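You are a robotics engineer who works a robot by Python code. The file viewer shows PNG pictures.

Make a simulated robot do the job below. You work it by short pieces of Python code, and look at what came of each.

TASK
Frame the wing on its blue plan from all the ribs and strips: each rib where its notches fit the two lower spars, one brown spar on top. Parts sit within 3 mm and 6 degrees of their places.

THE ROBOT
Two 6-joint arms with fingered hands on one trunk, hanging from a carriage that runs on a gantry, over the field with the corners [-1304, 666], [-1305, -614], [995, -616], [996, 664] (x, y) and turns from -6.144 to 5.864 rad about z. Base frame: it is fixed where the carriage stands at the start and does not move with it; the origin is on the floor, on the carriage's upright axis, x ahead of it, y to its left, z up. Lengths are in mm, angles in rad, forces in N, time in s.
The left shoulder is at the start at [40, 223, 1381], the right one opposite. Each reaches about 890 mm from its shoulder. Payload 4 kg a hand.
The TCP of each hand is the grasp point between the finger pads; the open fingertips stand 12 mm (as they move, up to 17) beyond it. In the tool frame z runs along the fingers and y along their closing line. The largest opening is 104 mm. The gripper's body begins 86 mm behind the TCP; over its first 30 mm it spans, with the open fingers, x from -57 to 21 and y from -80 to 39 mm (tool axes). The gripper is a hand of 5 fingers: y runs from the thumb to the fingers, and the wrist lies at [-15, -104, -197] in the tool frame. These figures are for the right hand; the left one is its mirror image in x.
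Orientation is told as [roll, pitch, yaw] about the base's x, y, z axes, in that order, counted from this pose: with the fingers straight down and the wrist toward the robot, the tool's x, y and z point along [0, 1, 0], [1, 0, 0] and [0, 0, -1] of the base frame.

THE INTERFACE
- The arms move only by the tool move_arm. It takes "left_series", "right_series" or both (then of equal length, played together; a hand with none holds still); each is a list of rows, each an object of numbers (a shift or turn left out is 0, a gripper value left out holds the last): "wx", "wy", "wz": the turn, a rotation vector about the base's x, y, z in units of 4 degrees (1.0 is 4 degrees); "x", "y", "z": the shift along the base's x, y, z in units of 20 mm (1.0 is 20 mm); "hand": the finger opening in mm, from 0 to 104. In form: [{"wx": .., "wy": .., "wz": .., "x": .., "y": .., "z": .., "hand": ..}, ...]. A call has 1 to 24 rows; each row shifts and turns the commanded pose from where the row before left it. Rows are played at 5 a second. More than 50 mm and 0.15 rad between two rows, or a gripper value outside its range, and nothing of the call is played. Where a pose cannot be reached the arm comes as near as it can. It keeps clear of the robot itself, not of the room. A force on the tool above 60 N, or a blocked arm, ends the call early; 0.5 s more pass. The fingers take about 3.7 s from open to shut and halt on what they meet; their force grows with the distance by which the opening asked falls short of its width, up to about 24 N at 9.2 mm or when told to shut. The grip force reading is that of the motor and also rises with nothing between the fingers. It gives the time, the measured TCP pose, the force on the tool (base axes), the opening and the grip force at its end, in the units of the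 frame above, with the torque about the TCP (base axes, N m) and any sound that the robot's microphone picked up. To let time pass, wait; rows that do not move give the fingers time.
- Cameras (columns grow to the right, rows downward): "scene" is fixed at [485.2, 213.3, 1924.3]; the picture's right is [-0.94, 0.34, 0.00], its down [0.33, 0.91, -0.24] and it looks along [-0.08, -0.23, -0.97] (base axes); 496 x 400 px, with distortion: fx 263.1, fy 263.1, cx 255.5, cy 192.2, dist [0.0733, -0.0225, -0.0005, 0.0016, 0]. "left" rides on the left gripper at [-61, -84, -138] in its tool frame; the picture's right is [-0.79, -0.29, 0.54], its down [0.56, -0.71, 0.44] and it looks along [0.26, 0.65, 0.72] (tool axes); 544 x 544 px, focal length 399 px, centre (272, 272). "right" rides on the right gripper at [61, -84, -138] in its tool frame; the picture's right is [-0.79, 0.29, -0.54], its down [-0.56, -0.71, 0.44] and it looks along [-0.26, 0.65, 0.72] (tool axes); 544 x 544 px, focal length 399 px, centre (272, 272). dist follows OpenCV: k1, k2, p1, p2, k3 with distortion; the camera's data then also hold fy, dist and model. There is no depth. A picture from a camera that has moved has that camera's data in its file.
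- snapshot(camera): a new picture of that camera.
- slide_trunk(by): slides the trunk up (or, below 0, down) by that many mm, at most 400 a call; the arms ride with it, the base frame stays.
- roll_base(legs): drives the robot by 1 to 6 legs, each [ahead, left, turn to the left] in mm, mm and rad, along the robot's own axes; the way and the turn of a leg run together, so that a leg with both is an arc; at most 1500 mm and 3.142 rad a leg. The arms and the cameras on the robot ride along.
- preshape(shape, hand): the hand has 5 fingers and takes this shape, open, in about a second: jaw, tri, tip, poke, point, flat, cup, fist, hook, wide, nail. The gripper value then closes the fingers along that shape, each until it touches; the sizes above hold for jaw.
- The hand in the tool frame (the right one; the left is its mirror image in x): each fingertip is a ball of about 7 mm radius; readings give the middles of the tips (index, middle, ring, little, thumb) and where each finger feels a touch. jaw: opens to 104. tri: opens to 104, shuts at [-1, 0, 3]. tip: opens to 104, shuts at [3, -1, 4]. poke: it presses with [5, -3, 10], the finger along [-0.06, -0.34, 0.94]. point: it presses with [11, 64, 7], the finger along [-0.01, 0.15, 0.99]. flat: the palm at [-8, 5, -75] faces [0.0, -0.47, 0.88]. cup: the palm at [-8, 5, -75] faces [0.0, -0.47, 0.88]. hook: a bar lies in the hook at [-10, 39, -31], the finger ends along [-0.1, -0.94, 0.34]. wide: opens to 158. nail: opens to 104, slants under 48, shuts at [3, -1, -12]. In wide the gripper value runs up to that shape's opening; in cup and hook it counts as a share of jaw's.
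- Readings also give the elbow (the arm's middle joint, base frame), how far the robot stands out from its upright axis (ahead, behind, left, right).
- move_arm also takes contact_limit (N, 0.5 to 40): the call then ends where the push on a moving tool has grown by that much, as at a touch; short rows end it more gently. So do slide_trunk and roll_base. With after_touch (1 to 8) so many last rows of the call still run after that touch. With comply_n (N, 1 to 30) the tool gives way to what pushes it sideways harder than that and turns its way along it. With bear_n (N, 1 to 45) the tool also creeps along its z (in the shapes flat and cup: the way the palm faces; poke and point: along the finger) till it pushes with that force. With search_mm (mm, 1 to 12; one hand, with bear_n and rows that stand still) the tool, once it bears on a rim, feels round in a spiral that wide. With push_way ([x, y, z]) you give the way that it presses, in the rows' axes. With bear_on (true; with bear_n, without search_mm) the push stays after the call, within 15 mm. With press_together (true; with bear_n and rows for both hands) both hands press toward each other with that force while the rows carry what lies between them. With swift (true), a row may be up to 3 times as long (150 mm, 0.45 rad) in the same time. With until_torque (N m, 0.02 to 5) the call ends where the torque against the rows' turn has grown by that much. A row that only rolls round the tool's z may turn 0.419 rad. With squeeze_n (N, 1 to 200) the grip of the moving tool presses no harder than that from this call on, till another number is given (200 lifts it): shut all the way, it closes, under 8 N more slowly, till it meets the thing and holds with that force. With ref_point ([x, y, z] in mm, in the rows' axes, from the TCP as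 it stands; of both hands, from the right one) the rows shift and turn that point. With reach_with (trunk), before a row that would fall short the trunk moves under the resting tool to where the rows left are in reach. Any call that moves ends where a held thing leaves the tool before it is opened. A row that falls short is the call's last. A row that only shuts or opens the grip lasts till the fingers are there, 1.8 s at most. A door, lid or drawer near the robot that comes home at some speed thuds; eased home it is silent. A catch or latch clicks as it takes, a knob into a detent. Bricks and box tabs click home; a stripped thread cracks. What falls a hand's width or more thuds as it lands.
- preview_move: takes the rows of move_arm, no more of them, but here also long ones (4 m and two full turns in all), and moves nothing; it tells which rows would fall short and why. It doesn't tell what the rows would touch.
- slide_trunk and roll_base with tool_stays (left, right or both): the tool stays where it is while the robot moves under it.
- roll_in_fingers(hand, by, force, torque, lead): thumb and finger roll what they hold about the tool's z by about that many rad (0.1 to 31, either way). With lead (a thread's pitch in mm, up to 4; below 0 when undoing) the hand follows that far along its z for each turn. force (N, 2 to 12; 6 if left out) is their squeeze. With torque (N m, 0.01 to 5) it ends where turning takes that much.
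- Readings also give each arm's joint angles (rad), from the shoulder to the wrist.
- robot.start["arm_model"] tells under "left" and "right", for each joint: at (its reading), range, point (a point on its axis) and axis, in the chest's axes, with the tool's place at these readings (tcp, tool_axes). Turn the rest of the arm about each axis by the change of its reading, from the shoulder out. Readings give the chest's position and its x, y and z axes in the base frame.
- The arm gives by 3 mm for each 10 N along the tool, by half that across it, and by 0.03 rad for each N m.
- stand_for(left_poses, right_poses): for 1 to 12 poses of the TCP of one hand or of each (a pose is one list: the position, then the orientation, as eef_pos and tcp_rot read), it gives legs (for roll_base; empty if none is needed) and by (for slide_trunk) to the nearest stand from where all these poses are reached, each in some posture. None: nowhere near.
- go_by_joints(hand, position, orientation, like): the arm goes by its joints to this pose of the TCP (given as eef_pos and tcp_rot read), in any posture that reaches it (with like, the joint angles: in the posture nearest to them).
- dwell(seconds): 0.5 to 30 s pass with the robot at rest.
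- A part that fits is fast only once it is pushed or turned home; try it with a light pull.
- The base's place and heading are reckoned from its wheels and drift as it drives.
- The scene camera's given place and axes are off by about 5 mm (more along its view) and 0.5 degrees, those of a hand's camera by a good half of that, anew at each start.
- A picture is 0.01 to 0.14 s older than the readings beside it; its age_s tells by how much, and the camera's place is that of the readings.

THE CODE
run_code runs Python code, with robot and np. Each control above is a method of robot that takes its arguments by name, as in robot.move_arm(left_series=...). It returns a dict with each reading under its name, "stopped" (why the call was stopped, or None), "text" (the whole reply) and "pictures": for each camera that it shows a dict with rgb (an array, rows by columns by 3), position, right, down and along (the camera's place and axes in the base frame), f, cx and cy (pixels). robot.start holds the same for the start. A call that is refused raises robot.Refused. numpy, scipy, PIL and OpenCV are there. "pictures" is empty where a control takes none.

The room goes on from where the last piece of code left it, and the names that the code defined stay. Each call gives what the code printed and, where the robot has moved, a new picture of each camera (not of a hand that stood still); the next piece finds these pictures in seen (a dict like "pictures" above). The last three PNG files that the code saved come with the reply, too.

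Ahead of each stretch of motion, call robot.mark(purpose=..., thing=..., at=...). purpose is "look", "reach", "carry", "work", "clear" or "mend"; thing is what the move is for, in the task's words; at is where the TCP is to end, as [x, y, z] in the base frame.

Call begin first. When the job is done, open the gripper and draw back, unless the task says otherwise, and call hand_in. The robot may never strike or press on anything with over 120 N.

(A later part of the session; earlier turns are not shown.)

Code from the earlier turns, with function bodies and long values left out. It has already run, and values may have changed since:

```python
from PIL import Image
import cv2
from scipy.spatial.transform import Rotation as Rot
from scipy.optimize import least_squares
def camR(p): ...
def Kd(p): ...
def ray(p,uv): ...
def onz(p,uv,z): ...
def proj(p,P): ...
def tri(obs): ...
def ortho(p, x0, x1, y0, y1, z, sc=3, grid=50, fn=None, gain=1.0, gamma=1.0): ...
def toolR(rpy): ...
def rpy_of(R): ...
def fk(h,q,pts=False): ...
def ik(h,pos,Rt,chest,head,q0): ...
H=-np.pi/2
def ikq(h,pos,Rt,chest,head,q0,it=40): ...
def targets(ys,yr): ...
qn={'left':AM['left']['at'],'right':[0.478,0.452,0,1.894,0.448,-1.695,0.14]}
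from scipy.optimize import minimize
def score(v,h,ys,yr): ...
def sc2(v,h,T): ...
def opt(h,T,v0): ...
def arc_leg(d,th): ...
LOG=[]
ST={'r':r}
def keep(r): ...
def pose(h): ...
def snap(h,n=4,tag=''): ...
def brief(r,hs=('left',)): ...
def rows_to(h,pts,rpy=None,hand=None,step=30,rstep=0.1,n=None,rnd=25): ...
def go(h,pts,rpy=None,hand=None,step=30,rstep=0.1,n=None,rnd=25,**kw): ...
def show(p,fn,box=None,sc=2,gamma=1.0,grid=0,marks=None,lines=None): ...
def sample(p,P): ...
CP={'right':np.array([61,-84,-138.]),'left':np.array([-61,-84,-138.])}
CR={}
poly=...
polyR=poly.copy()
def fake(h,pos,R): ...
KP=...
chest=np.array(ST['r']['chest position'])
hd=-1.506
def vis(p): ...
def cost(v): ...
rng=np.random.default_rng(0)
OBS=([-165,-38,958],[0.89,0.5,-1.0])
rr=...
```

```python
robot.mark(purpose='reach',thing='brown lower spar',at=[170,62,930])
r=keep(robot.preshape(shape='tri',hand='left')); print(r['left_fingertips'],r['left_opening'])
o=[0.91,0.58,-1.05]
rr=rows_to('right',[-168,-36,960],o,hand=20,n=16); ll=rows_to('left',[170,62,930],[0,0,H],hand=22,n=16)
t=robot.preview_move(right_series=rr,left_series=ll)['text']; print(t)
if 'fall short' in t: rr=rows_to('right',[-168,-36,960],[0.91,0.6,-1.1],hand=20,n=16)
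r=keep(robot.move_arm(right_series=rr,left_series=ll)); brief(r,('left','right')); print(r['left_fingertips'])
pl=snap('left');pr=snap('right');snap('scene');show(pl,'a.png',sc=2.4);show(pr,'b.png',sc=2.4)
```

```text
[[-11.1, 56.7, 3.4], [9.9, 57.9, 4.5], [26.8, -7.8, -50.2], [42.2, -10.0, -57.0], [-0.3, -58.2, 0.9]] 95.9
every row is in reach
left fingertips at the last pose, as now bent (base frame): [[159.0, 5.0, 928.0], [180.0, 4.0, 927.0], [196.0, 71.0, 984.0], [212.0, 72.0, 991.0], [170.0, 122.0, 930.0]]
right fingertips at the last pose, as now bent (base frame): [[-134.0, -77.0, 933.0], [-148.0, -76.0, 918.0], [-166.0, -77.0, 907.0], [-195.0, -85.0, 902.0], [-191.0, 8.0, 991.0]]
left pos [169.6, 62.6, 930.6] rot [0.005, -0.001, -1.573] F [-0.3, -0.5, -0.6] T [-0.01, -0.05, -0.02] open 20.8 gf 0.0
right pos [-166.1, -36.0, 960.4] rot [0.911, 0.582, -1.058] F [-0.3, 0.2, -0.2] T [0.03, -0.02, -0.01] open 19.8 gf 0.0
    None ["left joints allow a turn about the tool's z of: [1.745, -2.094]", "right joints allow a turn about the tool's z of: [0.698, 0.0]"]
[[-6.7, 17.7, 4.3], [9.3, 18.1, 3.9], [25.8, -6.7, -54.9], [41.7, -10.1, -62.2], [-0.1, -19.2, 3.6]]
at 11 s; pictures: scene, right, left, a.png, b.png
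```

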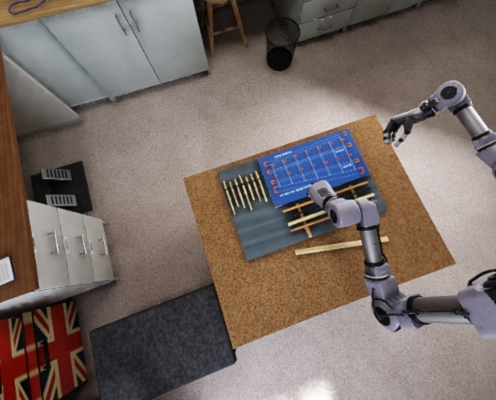

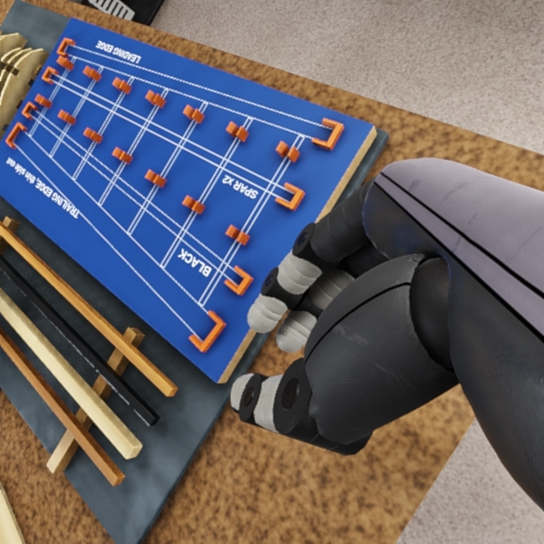

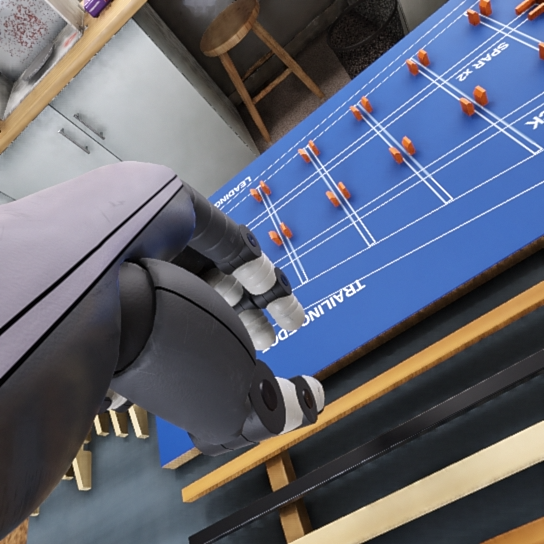

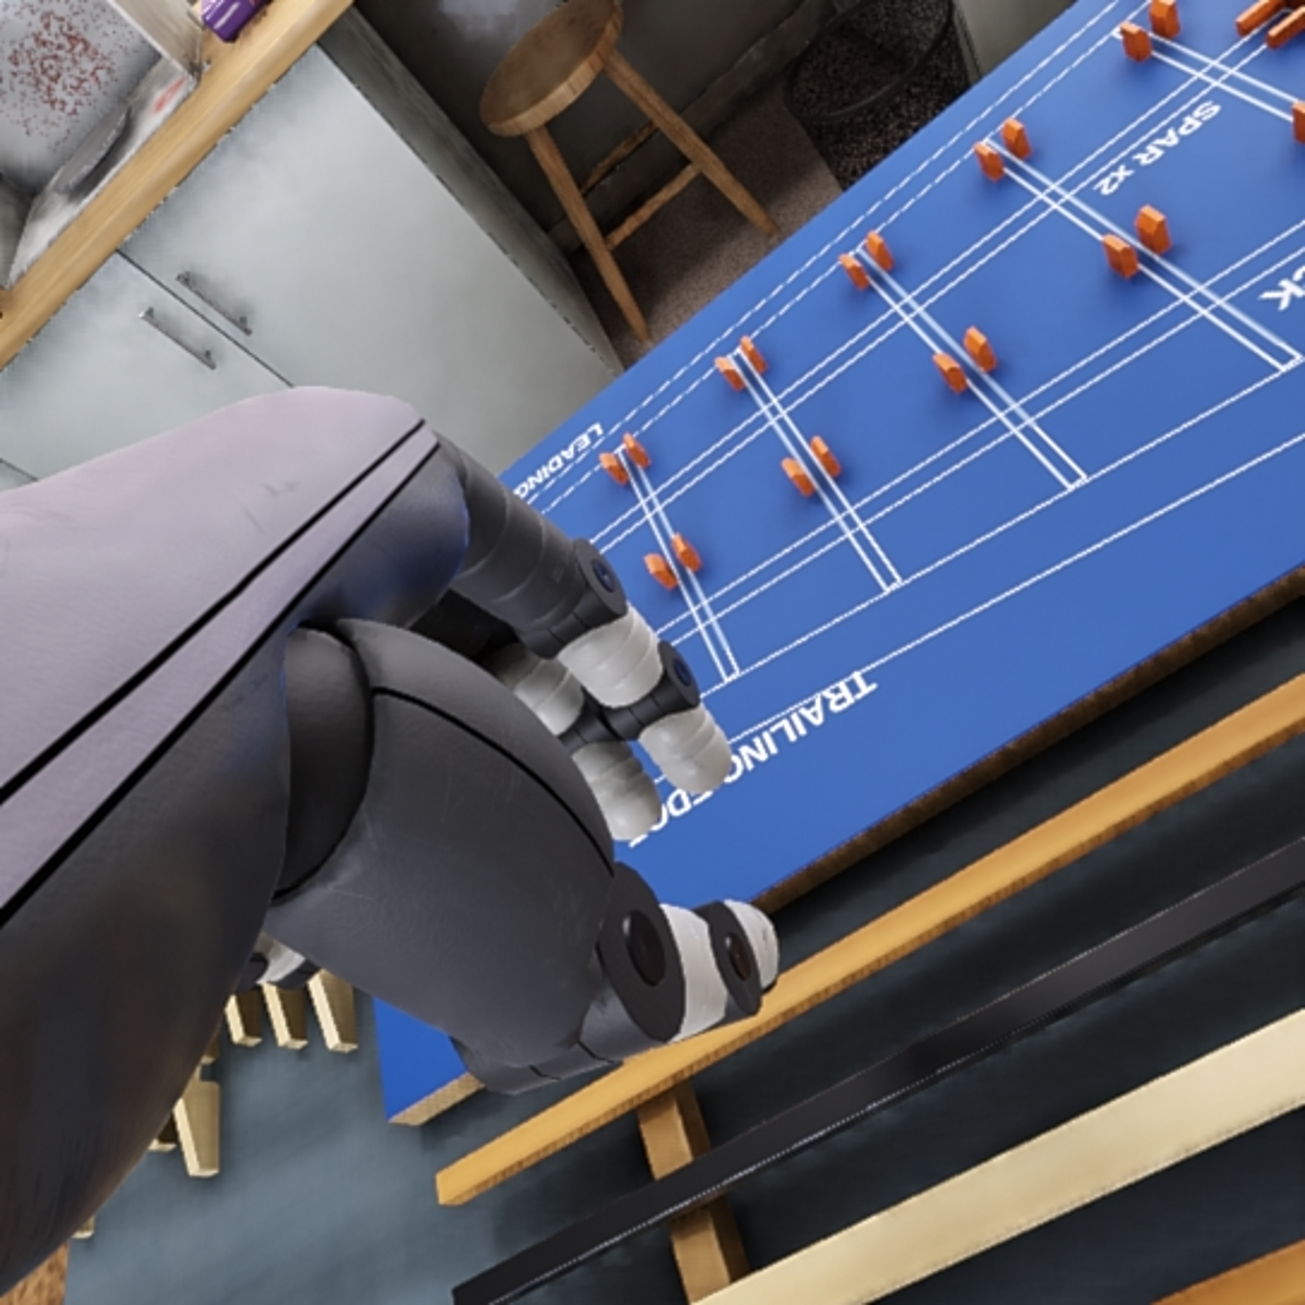

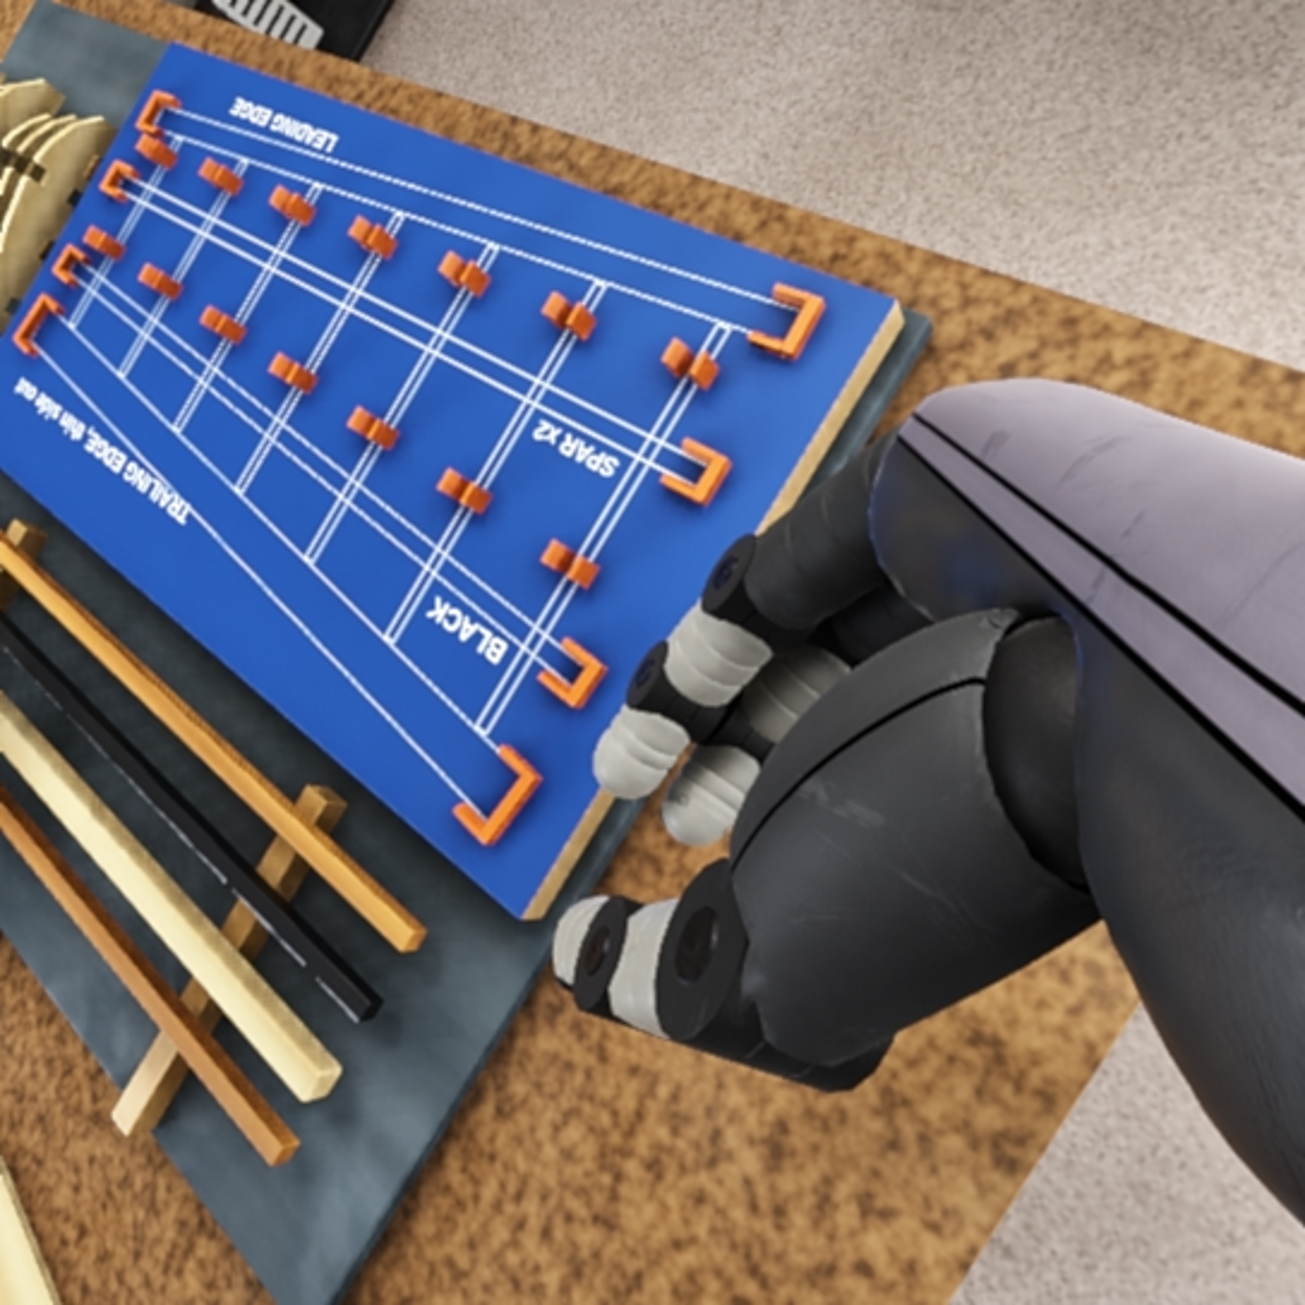

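```python
from scipy.ndimage import map_coordinates, gaussian_filter
# plan frame: origin at middle rib x main spar, z=0 on the plan
PM=dict(hw=2.25,sw=4.0,rc=63.2,rs=-0.073,rw=4.0,t0=94.0,ts=-0.112,t1=114.0,l0=-41.3,ls=0.055,l1=-53.3)
def plan_lines(m):
    L=[];E=172
    for c,sl in [(m['sw'],0),(-m['sw'],0),(m['rc']+m['rw'],m['rs']),(m['rc']-m['rw'],m['rs']),(m['t0'],m['ts']),(m['t1'],m['ts']),(m['l0'],m['ls']),(m['l1'],m['ls'])]:
        L.append([(-E,c-sl*E,0),(E,c+sl*E,0)])
    for i in range(7):
        for sg in (-1,1):
            x=55*(i-3)+sg*m['hw'];L.append([(x,m['l0']+m['ls']*x+3,0),(x,m['t0']+m['ts']*x-3,0)])
    return np.array(L,float)
ORG=np.array([115.3,-117.5,840.]); ORot=np.eye(3)
def mk(p,pos,R): 
    q=dict(p);q['position']=np.array(pos,float);q['right'],q['down'],q['along']=R;return q
def ortho_n(R): U,_,V=np.linalg.svd(R);return U@V
def toplan(p): return mk(p,ORot.T@(p['position']-ORG),ortho_n(camR(p))@ORot)
def pert(p,v,c=None):
    dR=cv2.Rodrigues(np.array(v[3:6],float)/300)[0]
    c=np.zeros(3) if c is None else c
    return mk(p,dR@(p['position']-c)+c+v[:3],camR(p)@dR.T)
def ridge_img(p):
    a=p['rgb'].astype(np.float32);g=a[...,0]*.5+a[...,1]*.5
    k=np.ones((5,5),np.uint8)
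    op=np.stack([cv2.morphologyEx(np.ascontiguousarray(a[...,c]),cv2.MORPH_OPEN,k) for c in range(3)],-1)
    blue=(op[...,2]>op[...,0]+45)&(a[...,2]>a[...,0]-3)
    blue=cv2.erode(blue.astype(np.uint8),np.ones((5,5),np.uint8))
    return (g-cv2.morphologyEx(g,cv2.MORPH_OPEN,k)),blue,g
def mc(img,uv,o=1): return map_coordinates(img,[uv[...,1],uv[...,0]],order=o,mode='constant')
def line_pts(L,step=2.):
    I=[];T=[]
    for i,(a,b) in enumerate(L):
        n=max(2,int(np.linalg.norm(b-a)/step));I+=[i]*n;T+=list(np.linspace(0,1,n))
    I=np.array(I);T=np.array(T)[:,None];return I,T
def coarse(q,rg=8):
    th,bl,g=ridge_img(q);L=plan_lines(PM);I,T=line_pts(L,4);P=L[I,0]*(1-T)+L[I,1]*T
    im=gaussian_filter(th*bl,2.5)
    best=max(((mc(im,proj(q,P-[dx,dy,0])).sum(),dx,dy) for dx in np.arange(-rg,rg+.1,1.5) for dy in np.arange(-rg,rg+.1,1.5)))
    v=np.array([best[1],best[2],0,0,0,0.])
    for sg in (2.5,1.2):
        im=gaussian_filter(th*bl,sg); s0=mc(im,proj(pert(q,v),P)).sum()
        v=minimize(lambda v:-mc(im,proj(pert(q,v),P)).sum()/s0+2e-3*(v[2:]**2).sum(),v,method='Nelder-Mead',options=dict(maxfev=500,initial_simplex=np.vstack([v,v+np.eye(6)]))).x
    return pert(q,v)
def ridge_obs(q,w=1.8):
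    th,bl,g=ridge_img(q);g=gaussian_filter(g,0.6);L=plan_lines(PM);I,T=line_pts(L,1.5);P=L[I,0]*(1-T)+L[I,1]*T
    uv=proj(q,P);d=proj(q,P+(L[I,1]-L[I,0])*1e-3)-uv;d/=np.linalg.norm(d,axis=1,keepdims=True)+1e-12;n=d[:,::-1]*[1,-1]
    ok=(uv.min(1)>5)&(uv.max(1)<538)&(mc(bl.astype(float),uv)>0.99)
    # away from crossings
    for j,(a,b) in enumerate(L):
        e=(b-a)/np.linalg.norm(b-a);dist=np.abs(np.cross(P-a,e)[:,2]);ok&=~((dist<2)&((I<8)!=(j<8)))
    ss=np.arange(-w,w+.01,.1);uv,n,I=uv[ok],n[ok],I[ok]
    pr=mc(g,uv[:,None]+ss[None,:,None]*n[:,None],3);k=pr.argmax(1);o=uv+ss[k][:,None]*n
    ok=(k>0)&(k<len(ss)-1)&(mc(th,o)>25)
    return I[ok],o[ok]
def line_res(q,L,I,o):
    c=q['position'];N=np.cross(L[:,0]-c,L[:,1]-c)@camR(q).T;N/=np.linalg.norm(N[:,:2],axis=1,keepdims=True)
    return (N[I]*np.c_[o-272,np.full(len(o),q['f'])]).sum(1)
def refine(q,it=3,prior=0.3,verbose=True):
    for k in range(it):
        I,o=ridge_obs(q);L=plan_lines(PM)
        r_=least_squares(lambda v:np.r_[line_res(pert(q,v),L,I,o),prior*v],np.zeros(6),loss='soft_l1',f_scale=0.3)
        q=pert(q,r_.x)
    if verbose: print('reg',q['id'],len(I),'rms',np.sqrt(np.mean(r_.fun[:-6]**2)).round(3),q['position'])
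    return q
Q={}
for i in (0,3,4,5):
    Q[i]=refine(coarse(toplan(LOG[i]))); print('   given',toplan(LOG[i])['position'])
ks=list(PM)
for it in range(3):
    OB={i:ridge_obs(Q[i]) for i in Q}
    def f(v):
        m=dict(zip(ks,v[:len(ks)]));L=plan_lines(m);w=v[len(ks):].reshape(-1,6)
        return np.concatenate([line_res(pert(Q[i],w[j]),L,*OB[i]) for j,i in enumerate(Q)])
    o=least_squares(f,np.r_[[PM[k] for k in ks],np.zeros(6*len(Q))],loss='soft_l1',f_scale=0.3,x_scale='jac')
    PM=dict(zip(ks,o.x[:len(ks)]));w=o.x[len(ks):].reshape(-1,6)
    for j,i in enumerate(list(Q)): Q[i]=pert(Q[i],w[j])
    print(np.sqrt(np.mean(o.fun**2)),len(o.fun))
print({k:round(float(v),4) for k,v in PM.items()})
for i in Q: print(i,LOG[i]['position']-Q[i]['position'],Rot.from_matrix(ortho_n(camR(LOG[i])).T@camR(Q[i])).as_rotvec()*1000)
show(Q[5],'a.png',(0,0,400,400),3.3,lines=list(plan_lines(PM)))
```

```text
reg 0 600 rms 0.249 [ 98.347  91.199 410.832]
   given [ 93.4  96.8 409.4]
reg 3 1361 rms 0.161 [ 83.159 252.296 295.601]
   given [ 83.7 252.4 295.6]
reg 4 1383 rms 0.196 [ -6.127 265.264 226.123]
   given [ -5.8 264.6 227.1]
reg 5 2181 rms 0.266 [-344.574   45.587  276.019]
   given [-344.    45.6  277.4]
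0.1523675683723424 5526
0.10804342628150954 5479
0.10799282845909339 5480
{'hw': 2.2645, 'sw': 4.0008, 'rc': 63.0898, 'rs': -0.0771, 'rw': 3.9982, 't0': 93.8102, 'ts': -0.1126, 't1': 113.8184, 'l0': -41.0577, 'ls': 0.0495, 'l1': -53.0468}
0 [ 114.294 -114.683  839.975] [-6.455 -2.263  0.115]
3 [ 116.346 -116.345  839.137] [-3.472  0.909  0.366]
4 [ 115.712 -117.533  840.207] [ 0.409  1.1   -0.316]
5 [ 115.844 -118.608  843.392] [1.787 2.771 0.967]
at 11 s; pictures: a.png
```

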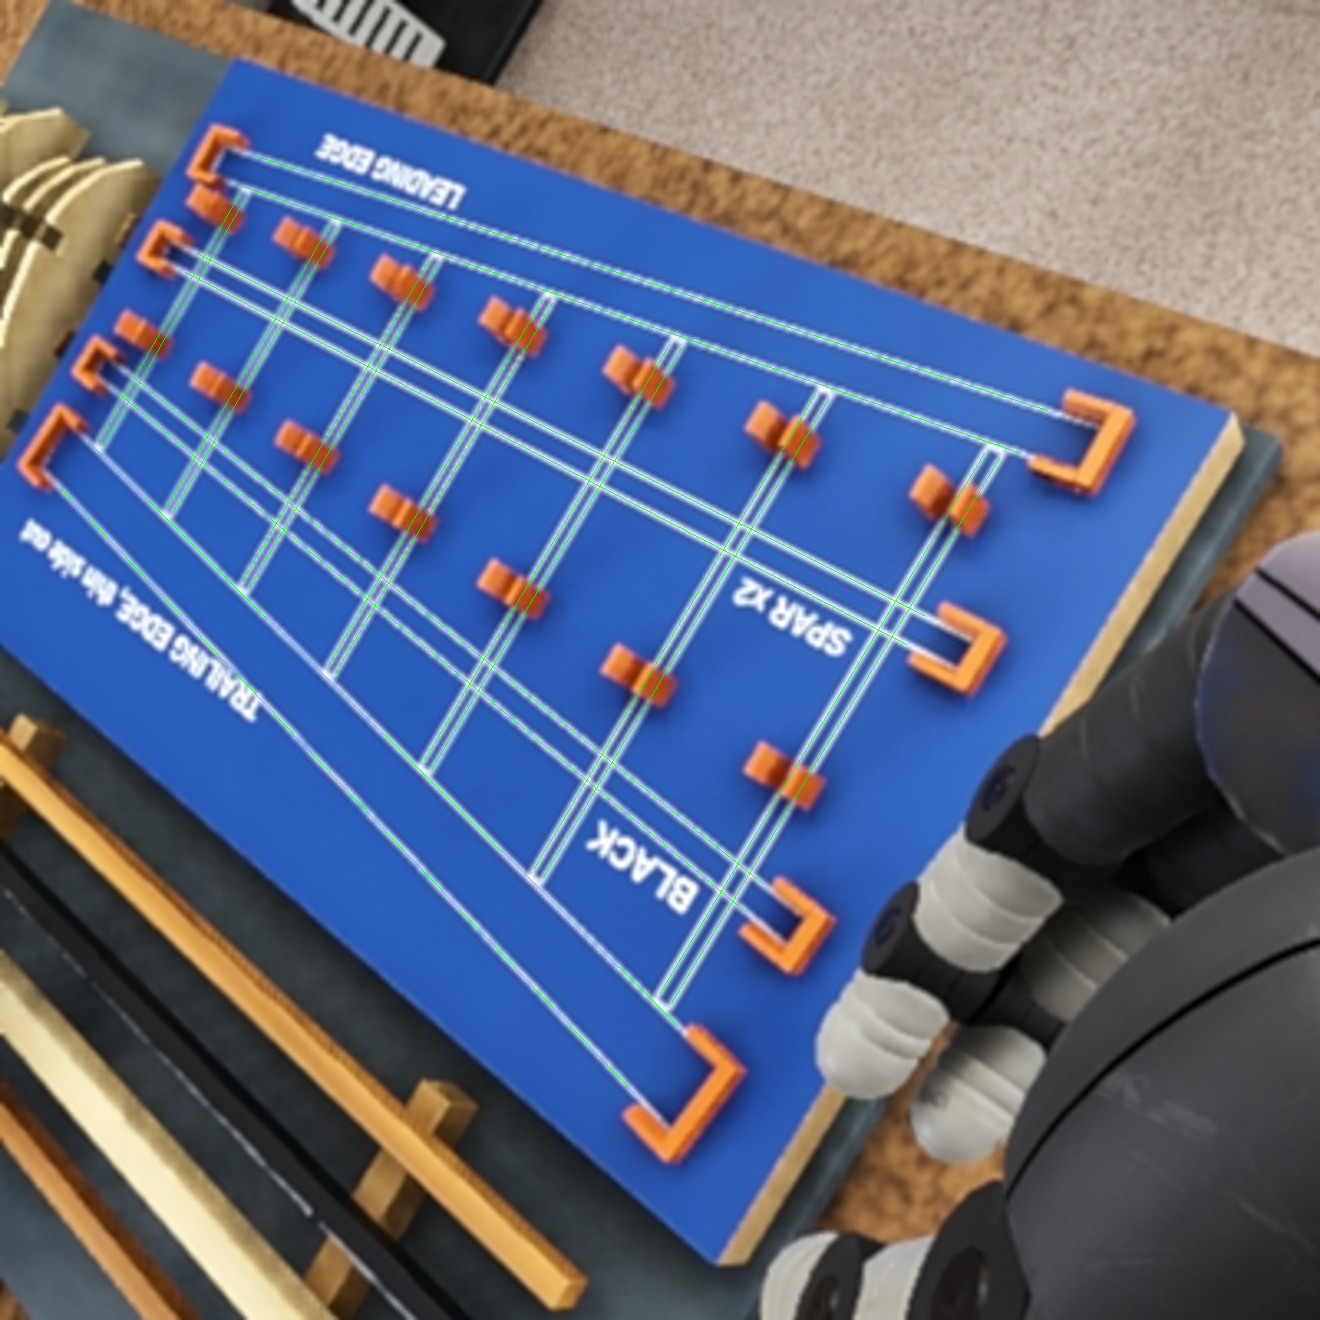

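```python
def prism(sec,L):
    # convex section in (y,z), along x
    n=len(sec);V=np.array([(sx*L/2,y,z) for sx in (-1,1) for y,z in sec],float)
    F=[list(range(n)),list(range(n,2*n))]+[[i,(i+1)%n,n+(i+1)%n,n+i] for i in range(n)]
    return V,F
def boxsec(w,h): return [(-w/2,-h/2),(w/2,-h/2),(w/2,h/2),(-w/2,h/2)]
def place(V,v): return V@Rot.from_euler('xyz',v[3:6]).as_matrix().T+v[:3]
def vis_edges(V,F,c):
    cen=V.mean(0);E={}
    for f in F:
        n=np.cross(V[f[1]]-V[f[0]],V[f[2]]-V[f[1]]);m=V[f].mean(0)
        if n@(m-cen)<0:n=-n
        if n@(c-m)>0:
            for i in range(len(f)):
                e=tuple(sorted((f[i],f[(i+1)%len(f)])));E[e]=E.get(e,0)+1
    return [e for e in E if E[e]==1],list(E)
def handmask(q):
    m=np.zeros((544,544),np.uint8)
    pp=np.array([(0,195),(40,178),(130,153),(180,160),(250,210),(312,300),(300,370),(335,385),(330,430),(270,455),(205,475),(110,420),(0,544)],np.int32)
    if q['cam']=='right': pp[:,0]=544-pp[:,0]
    cv2.fillPoly(m,[pp],1);return m
def edge_obs(q,V,E,w=2.5,thr=10,step=1.,col=None,keepf=None):
    L=V[np.array(E)];I,T=line_pts(L,step);T=0.5+(T-0.5)*(1-np.clip(3/np.linalg.norm(L[I,1]-L[I,0],axis=1),0,.6))[:,None]
    P=L[I,0]*(1-T)+L[I,1]*T
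    uv=proj(q,P);d=proj(q,P+(L[I,1]-L[I,0])*1e-3)-uv;d/=np.linalg.norm(d,axis=1,keepdims=True)+1e-12;n=d[:,::-1]*[1,-1]
    ok=(uv.min(1)>w+2)&(uv.max(1)<541-w)&(mc(handmask(q).astype(float),uv)<.01)
    if keepf is not None: ok&=keepf(q,P)
    uv,n,I=uv[ok],n[ok],I[ok]
    if len(I)==0: return I,uv
    ss=np.arange(-w-.5,w+.51,.1);S=uv[:,None]+ss[None,:,None]*n[:,None]
    pr=np.stack([mc(gaussian_filter(q['rgb'][...,c],0.7),S,3) for c in range(3)],-1)
    if col is None: g=np.linalg.norm(pr[:,10:]-pr[:,:-10],axis=-1)
    else: pr=col(pr);g=np.abs(pr[:,10:]-pr[:,:-10])
    k=g.argmax(1);ok=(k>0)&(k<g.shape[1]-1)&(g.max(1)>thr)
    return I[ok],(uv+ss[5:-5][k][:,None]*n)[ok]
def boxmodel(v): V,F=prism(boxsec(v[7],v[8]),v[6]);return place(V,v),F
def fit(qs,v0,sig,model=boxmodel,ws=(4,2.5,1.5),verbose=True,**kw):
    v0=np.array(v0,float);v=v0.copy();sig=np.array(sig,float)
    for w in ws:
        V,F=model(v);Es=[np.array(vis_edges(V,F,q['position'])[0]) for q in qs];O=[edge_obs(q,V,E,w,**kw) for q,E in zip(qs,Es)]
        def f(u):
            V=model(v0+u*sig)[0];r_=np.concatenate([line_res(q,V[E],*o) for q,E,o in zip(qs,Es,O)])
            c=0.25*w;return np.r_[np.sign(r_)*c*np.sqrt(np.log1p((r_/c)**2)),u]
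        o=least_squares(f,(v-v0)/sig);v=v0+o.x*sig
    if verbose: print('fit',v[:3].round(2),'rpy mrad',(v[3:6]*1000).round(1),v[6:].round(2),[len(x[0]) for x in O],'rms',np.sqrt(np.mean(o.fun[:-len(v)]**2)).round(2))
    ST['O']=O
    return v
def wire(q,v,model=boxmodel):
    V,F=model(v);return [np.linspace(V[a],V[b],2) for a,b in vis_edges(V,F,q['position'])[1]]
for nm,ob in [('brown tip',[(Q[3],(343,459.5)),(Q[4],(181.5,489))]),('black tip',[(Q[3],(359.5,502.5)),(Q[4],(188.5,536.5))])]: print(nm,tri(ob))
ims=[ortho(Q[i],-215,215,160,280,4,sc=3.4,grid=20) for i in (3,4,5)]
Image.fromarray(np.vstack([np.array(i) for i in ims])).save('a.png')
ims=[ortho(Q[5],-205,-150,-75,145,0,sc=6,grid=10),ortho(Q[0],150,205,-75,145,0,sc=6,grid=10),ortho(Q[3],150,205,-75,145,0,sc=6,grid=10),ortho(Q[5],150,205,-75,145,0,sc=6,grid=10)]
Image.fromarray(np.hstack([np.array(i) for i in ims])).save('b.png')
show(Q[5],'c.png',(30,260,270,500),5.5)
```

```text
brown tip (array([192.643, 177.015,   5.089]), [array([-0. , -0.2]), array([0. , 0.3])])
black tip (array([193.395, 205.052,   3.787]), [array([-0.1, -0.5]), array([0. , 0.6])])
at 11 s; pictures: a.png, b.png, c.png
```

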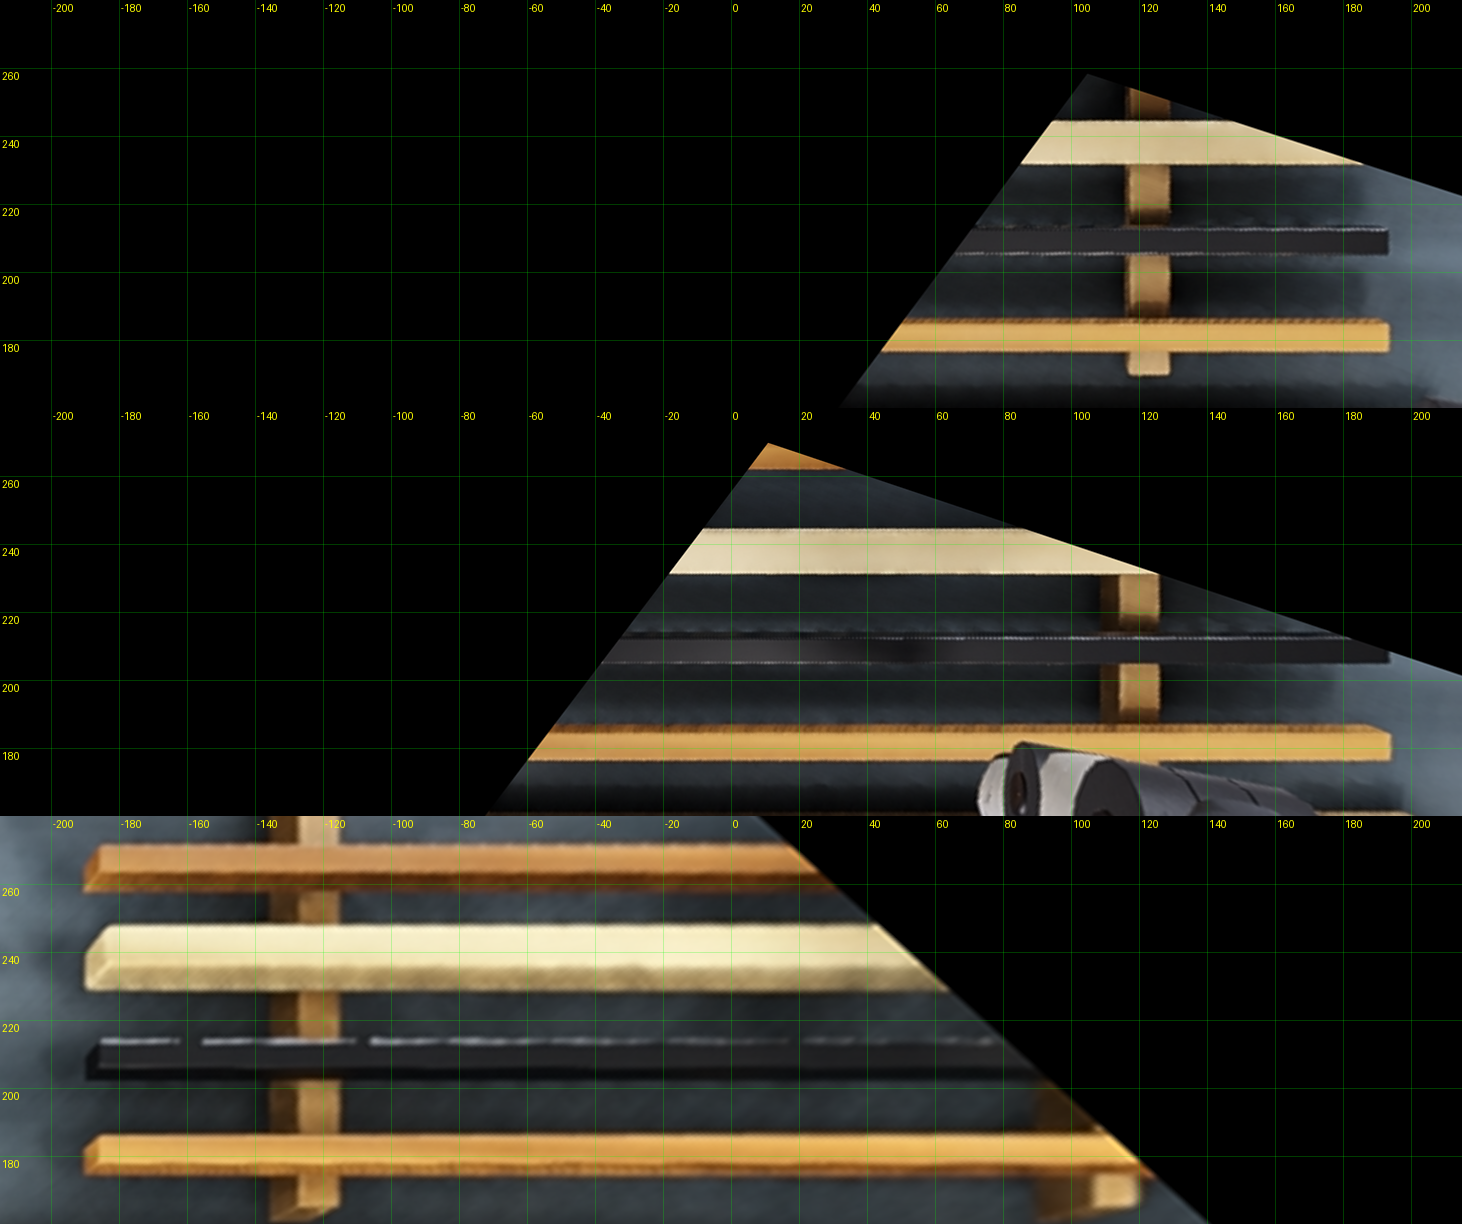

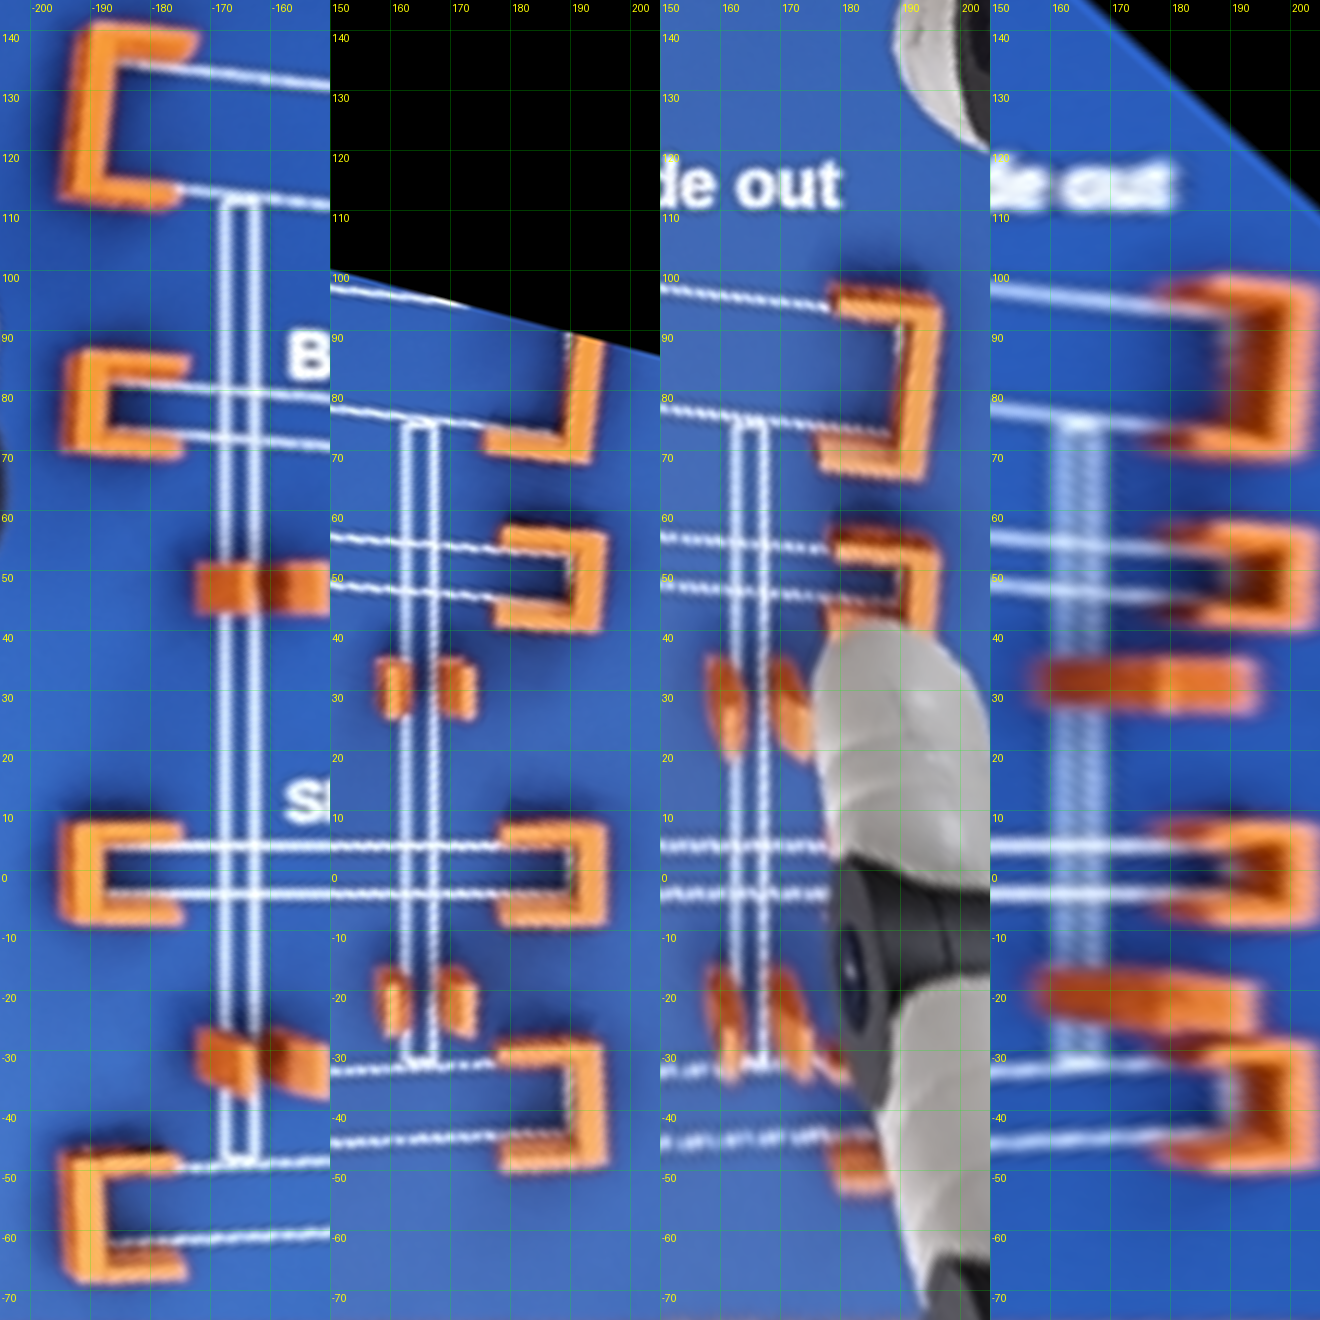

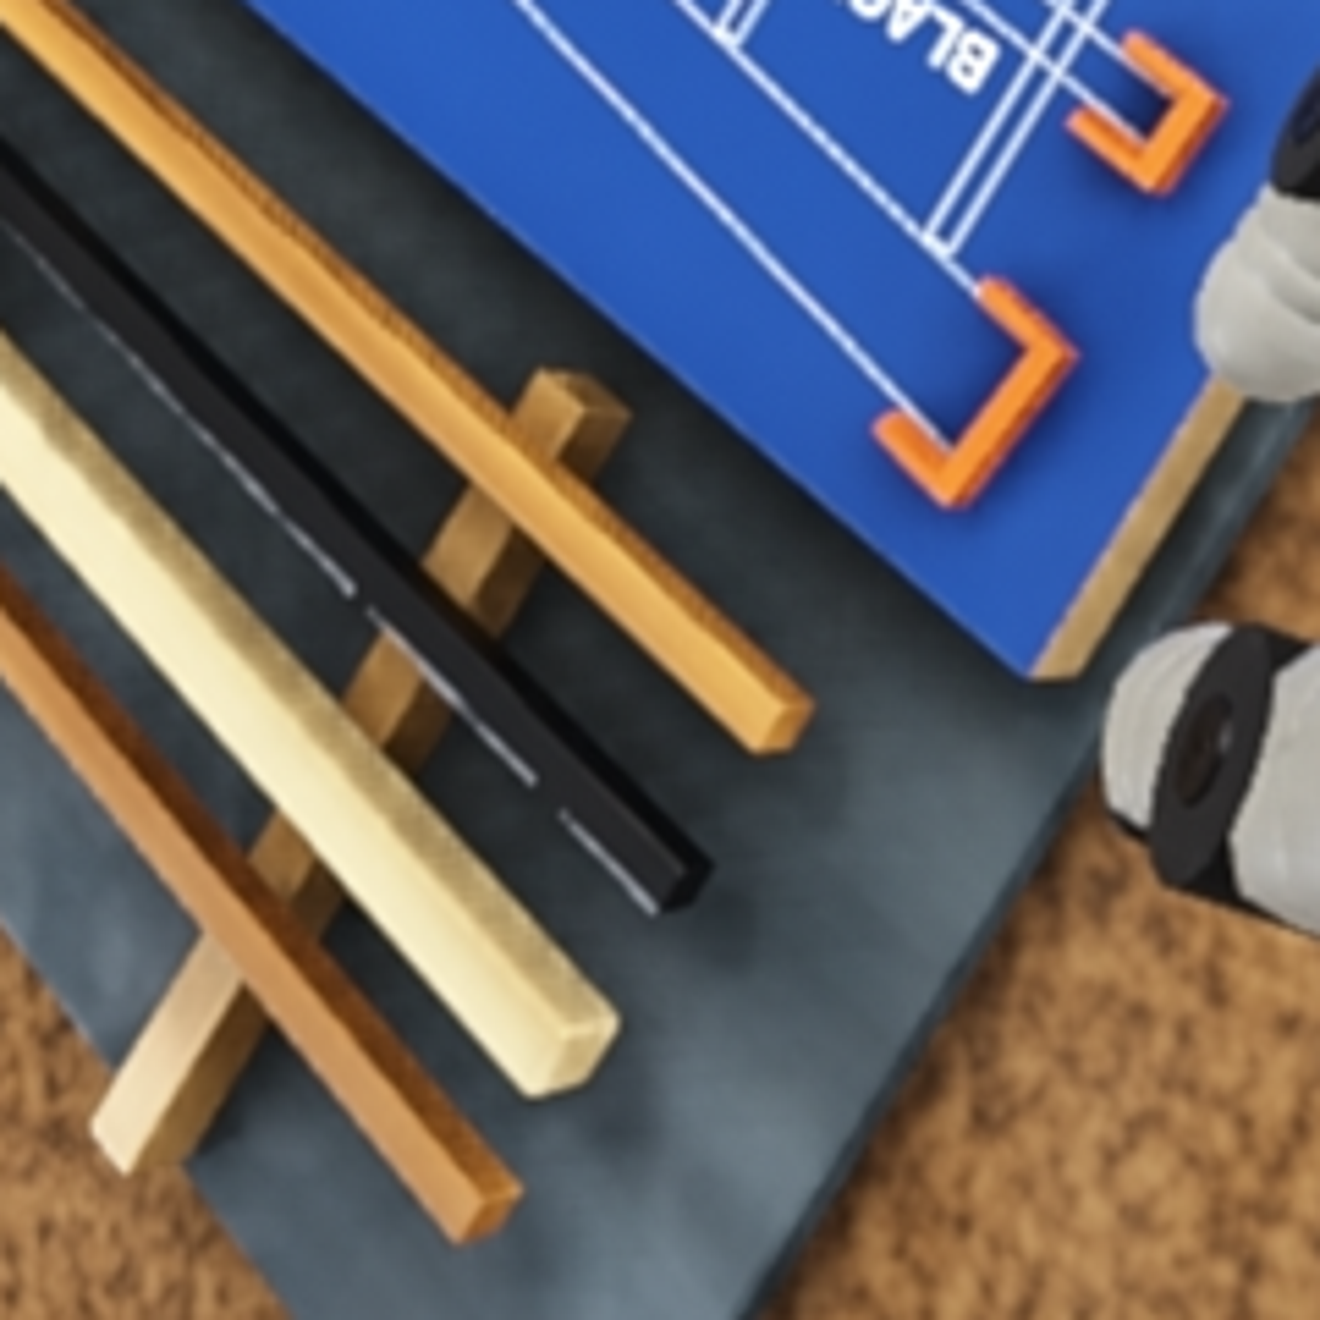

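```python
qs=[Q[3],Q[4],Q[5]]
SG=[3,3,3,.001,.01,.02,3,1,1]
STR={}
for nm,v0 in dict(b1=[3,181.3,2,0,0,0,380,8,8],k=[3,209.3,2,0,0,0,380,8,8],le=[3,238,4,0,0,0,380,12,12],b2=[3,266,2,0,0,0,380,8,8]).items():
    STR[nm]=fit(qs,v0,SG,ws=(2.5,1.5),thr=5)
show(Q[5],'c.png',(30,260,270,500),5.5,lines=sum([wire(Q[5],v) for v in STR.values()],[]))
# fingertips vs picture
p=LOG[4];T=p['tcp']+p['tips']@p['R'].T
def circ(p,c,r=7):
    a=c-p['position'];a/=np.linalg.norm(a);u=np.cross(a,[0,0,1]);u/=np.linalg.norm(u);w=np.cross(a,u);t=np.linspace(0,2*np.pi,40)[:,None];return c+r*(np.cos(t)*u+np.sin(t)*w)
show(p,'a.png',(200,240,380,460),6,lines=[circ(p,T[i]) for i in (0,1,4)])
```

```text
fit [  2.7  181.03   2.15] rpy mrad [-0.2  0.6 -0. ] [379.03   7.69   8.52] [289, 365, 571] rms 0.17
fit [  3.2  208.88   1.58] rpy mrad [ 0.  -0.6 -0.1] [380.5    8.22   4.46] [212, 352, 542] rms 0.26
fit [  3.03 238.02   4.11] rpy mrad [0.  0.4 0.5] [379.99  12.15  10.06] [137, 223, 484] rms 0.13
fit [  3.   265.74   2.53] rpy mrad [ 0.  -0.1  0.2] [380.     7.57   7.99] [0, 23, 421] rms 0.16
at 11 s; pictures: c.png, a.png
```

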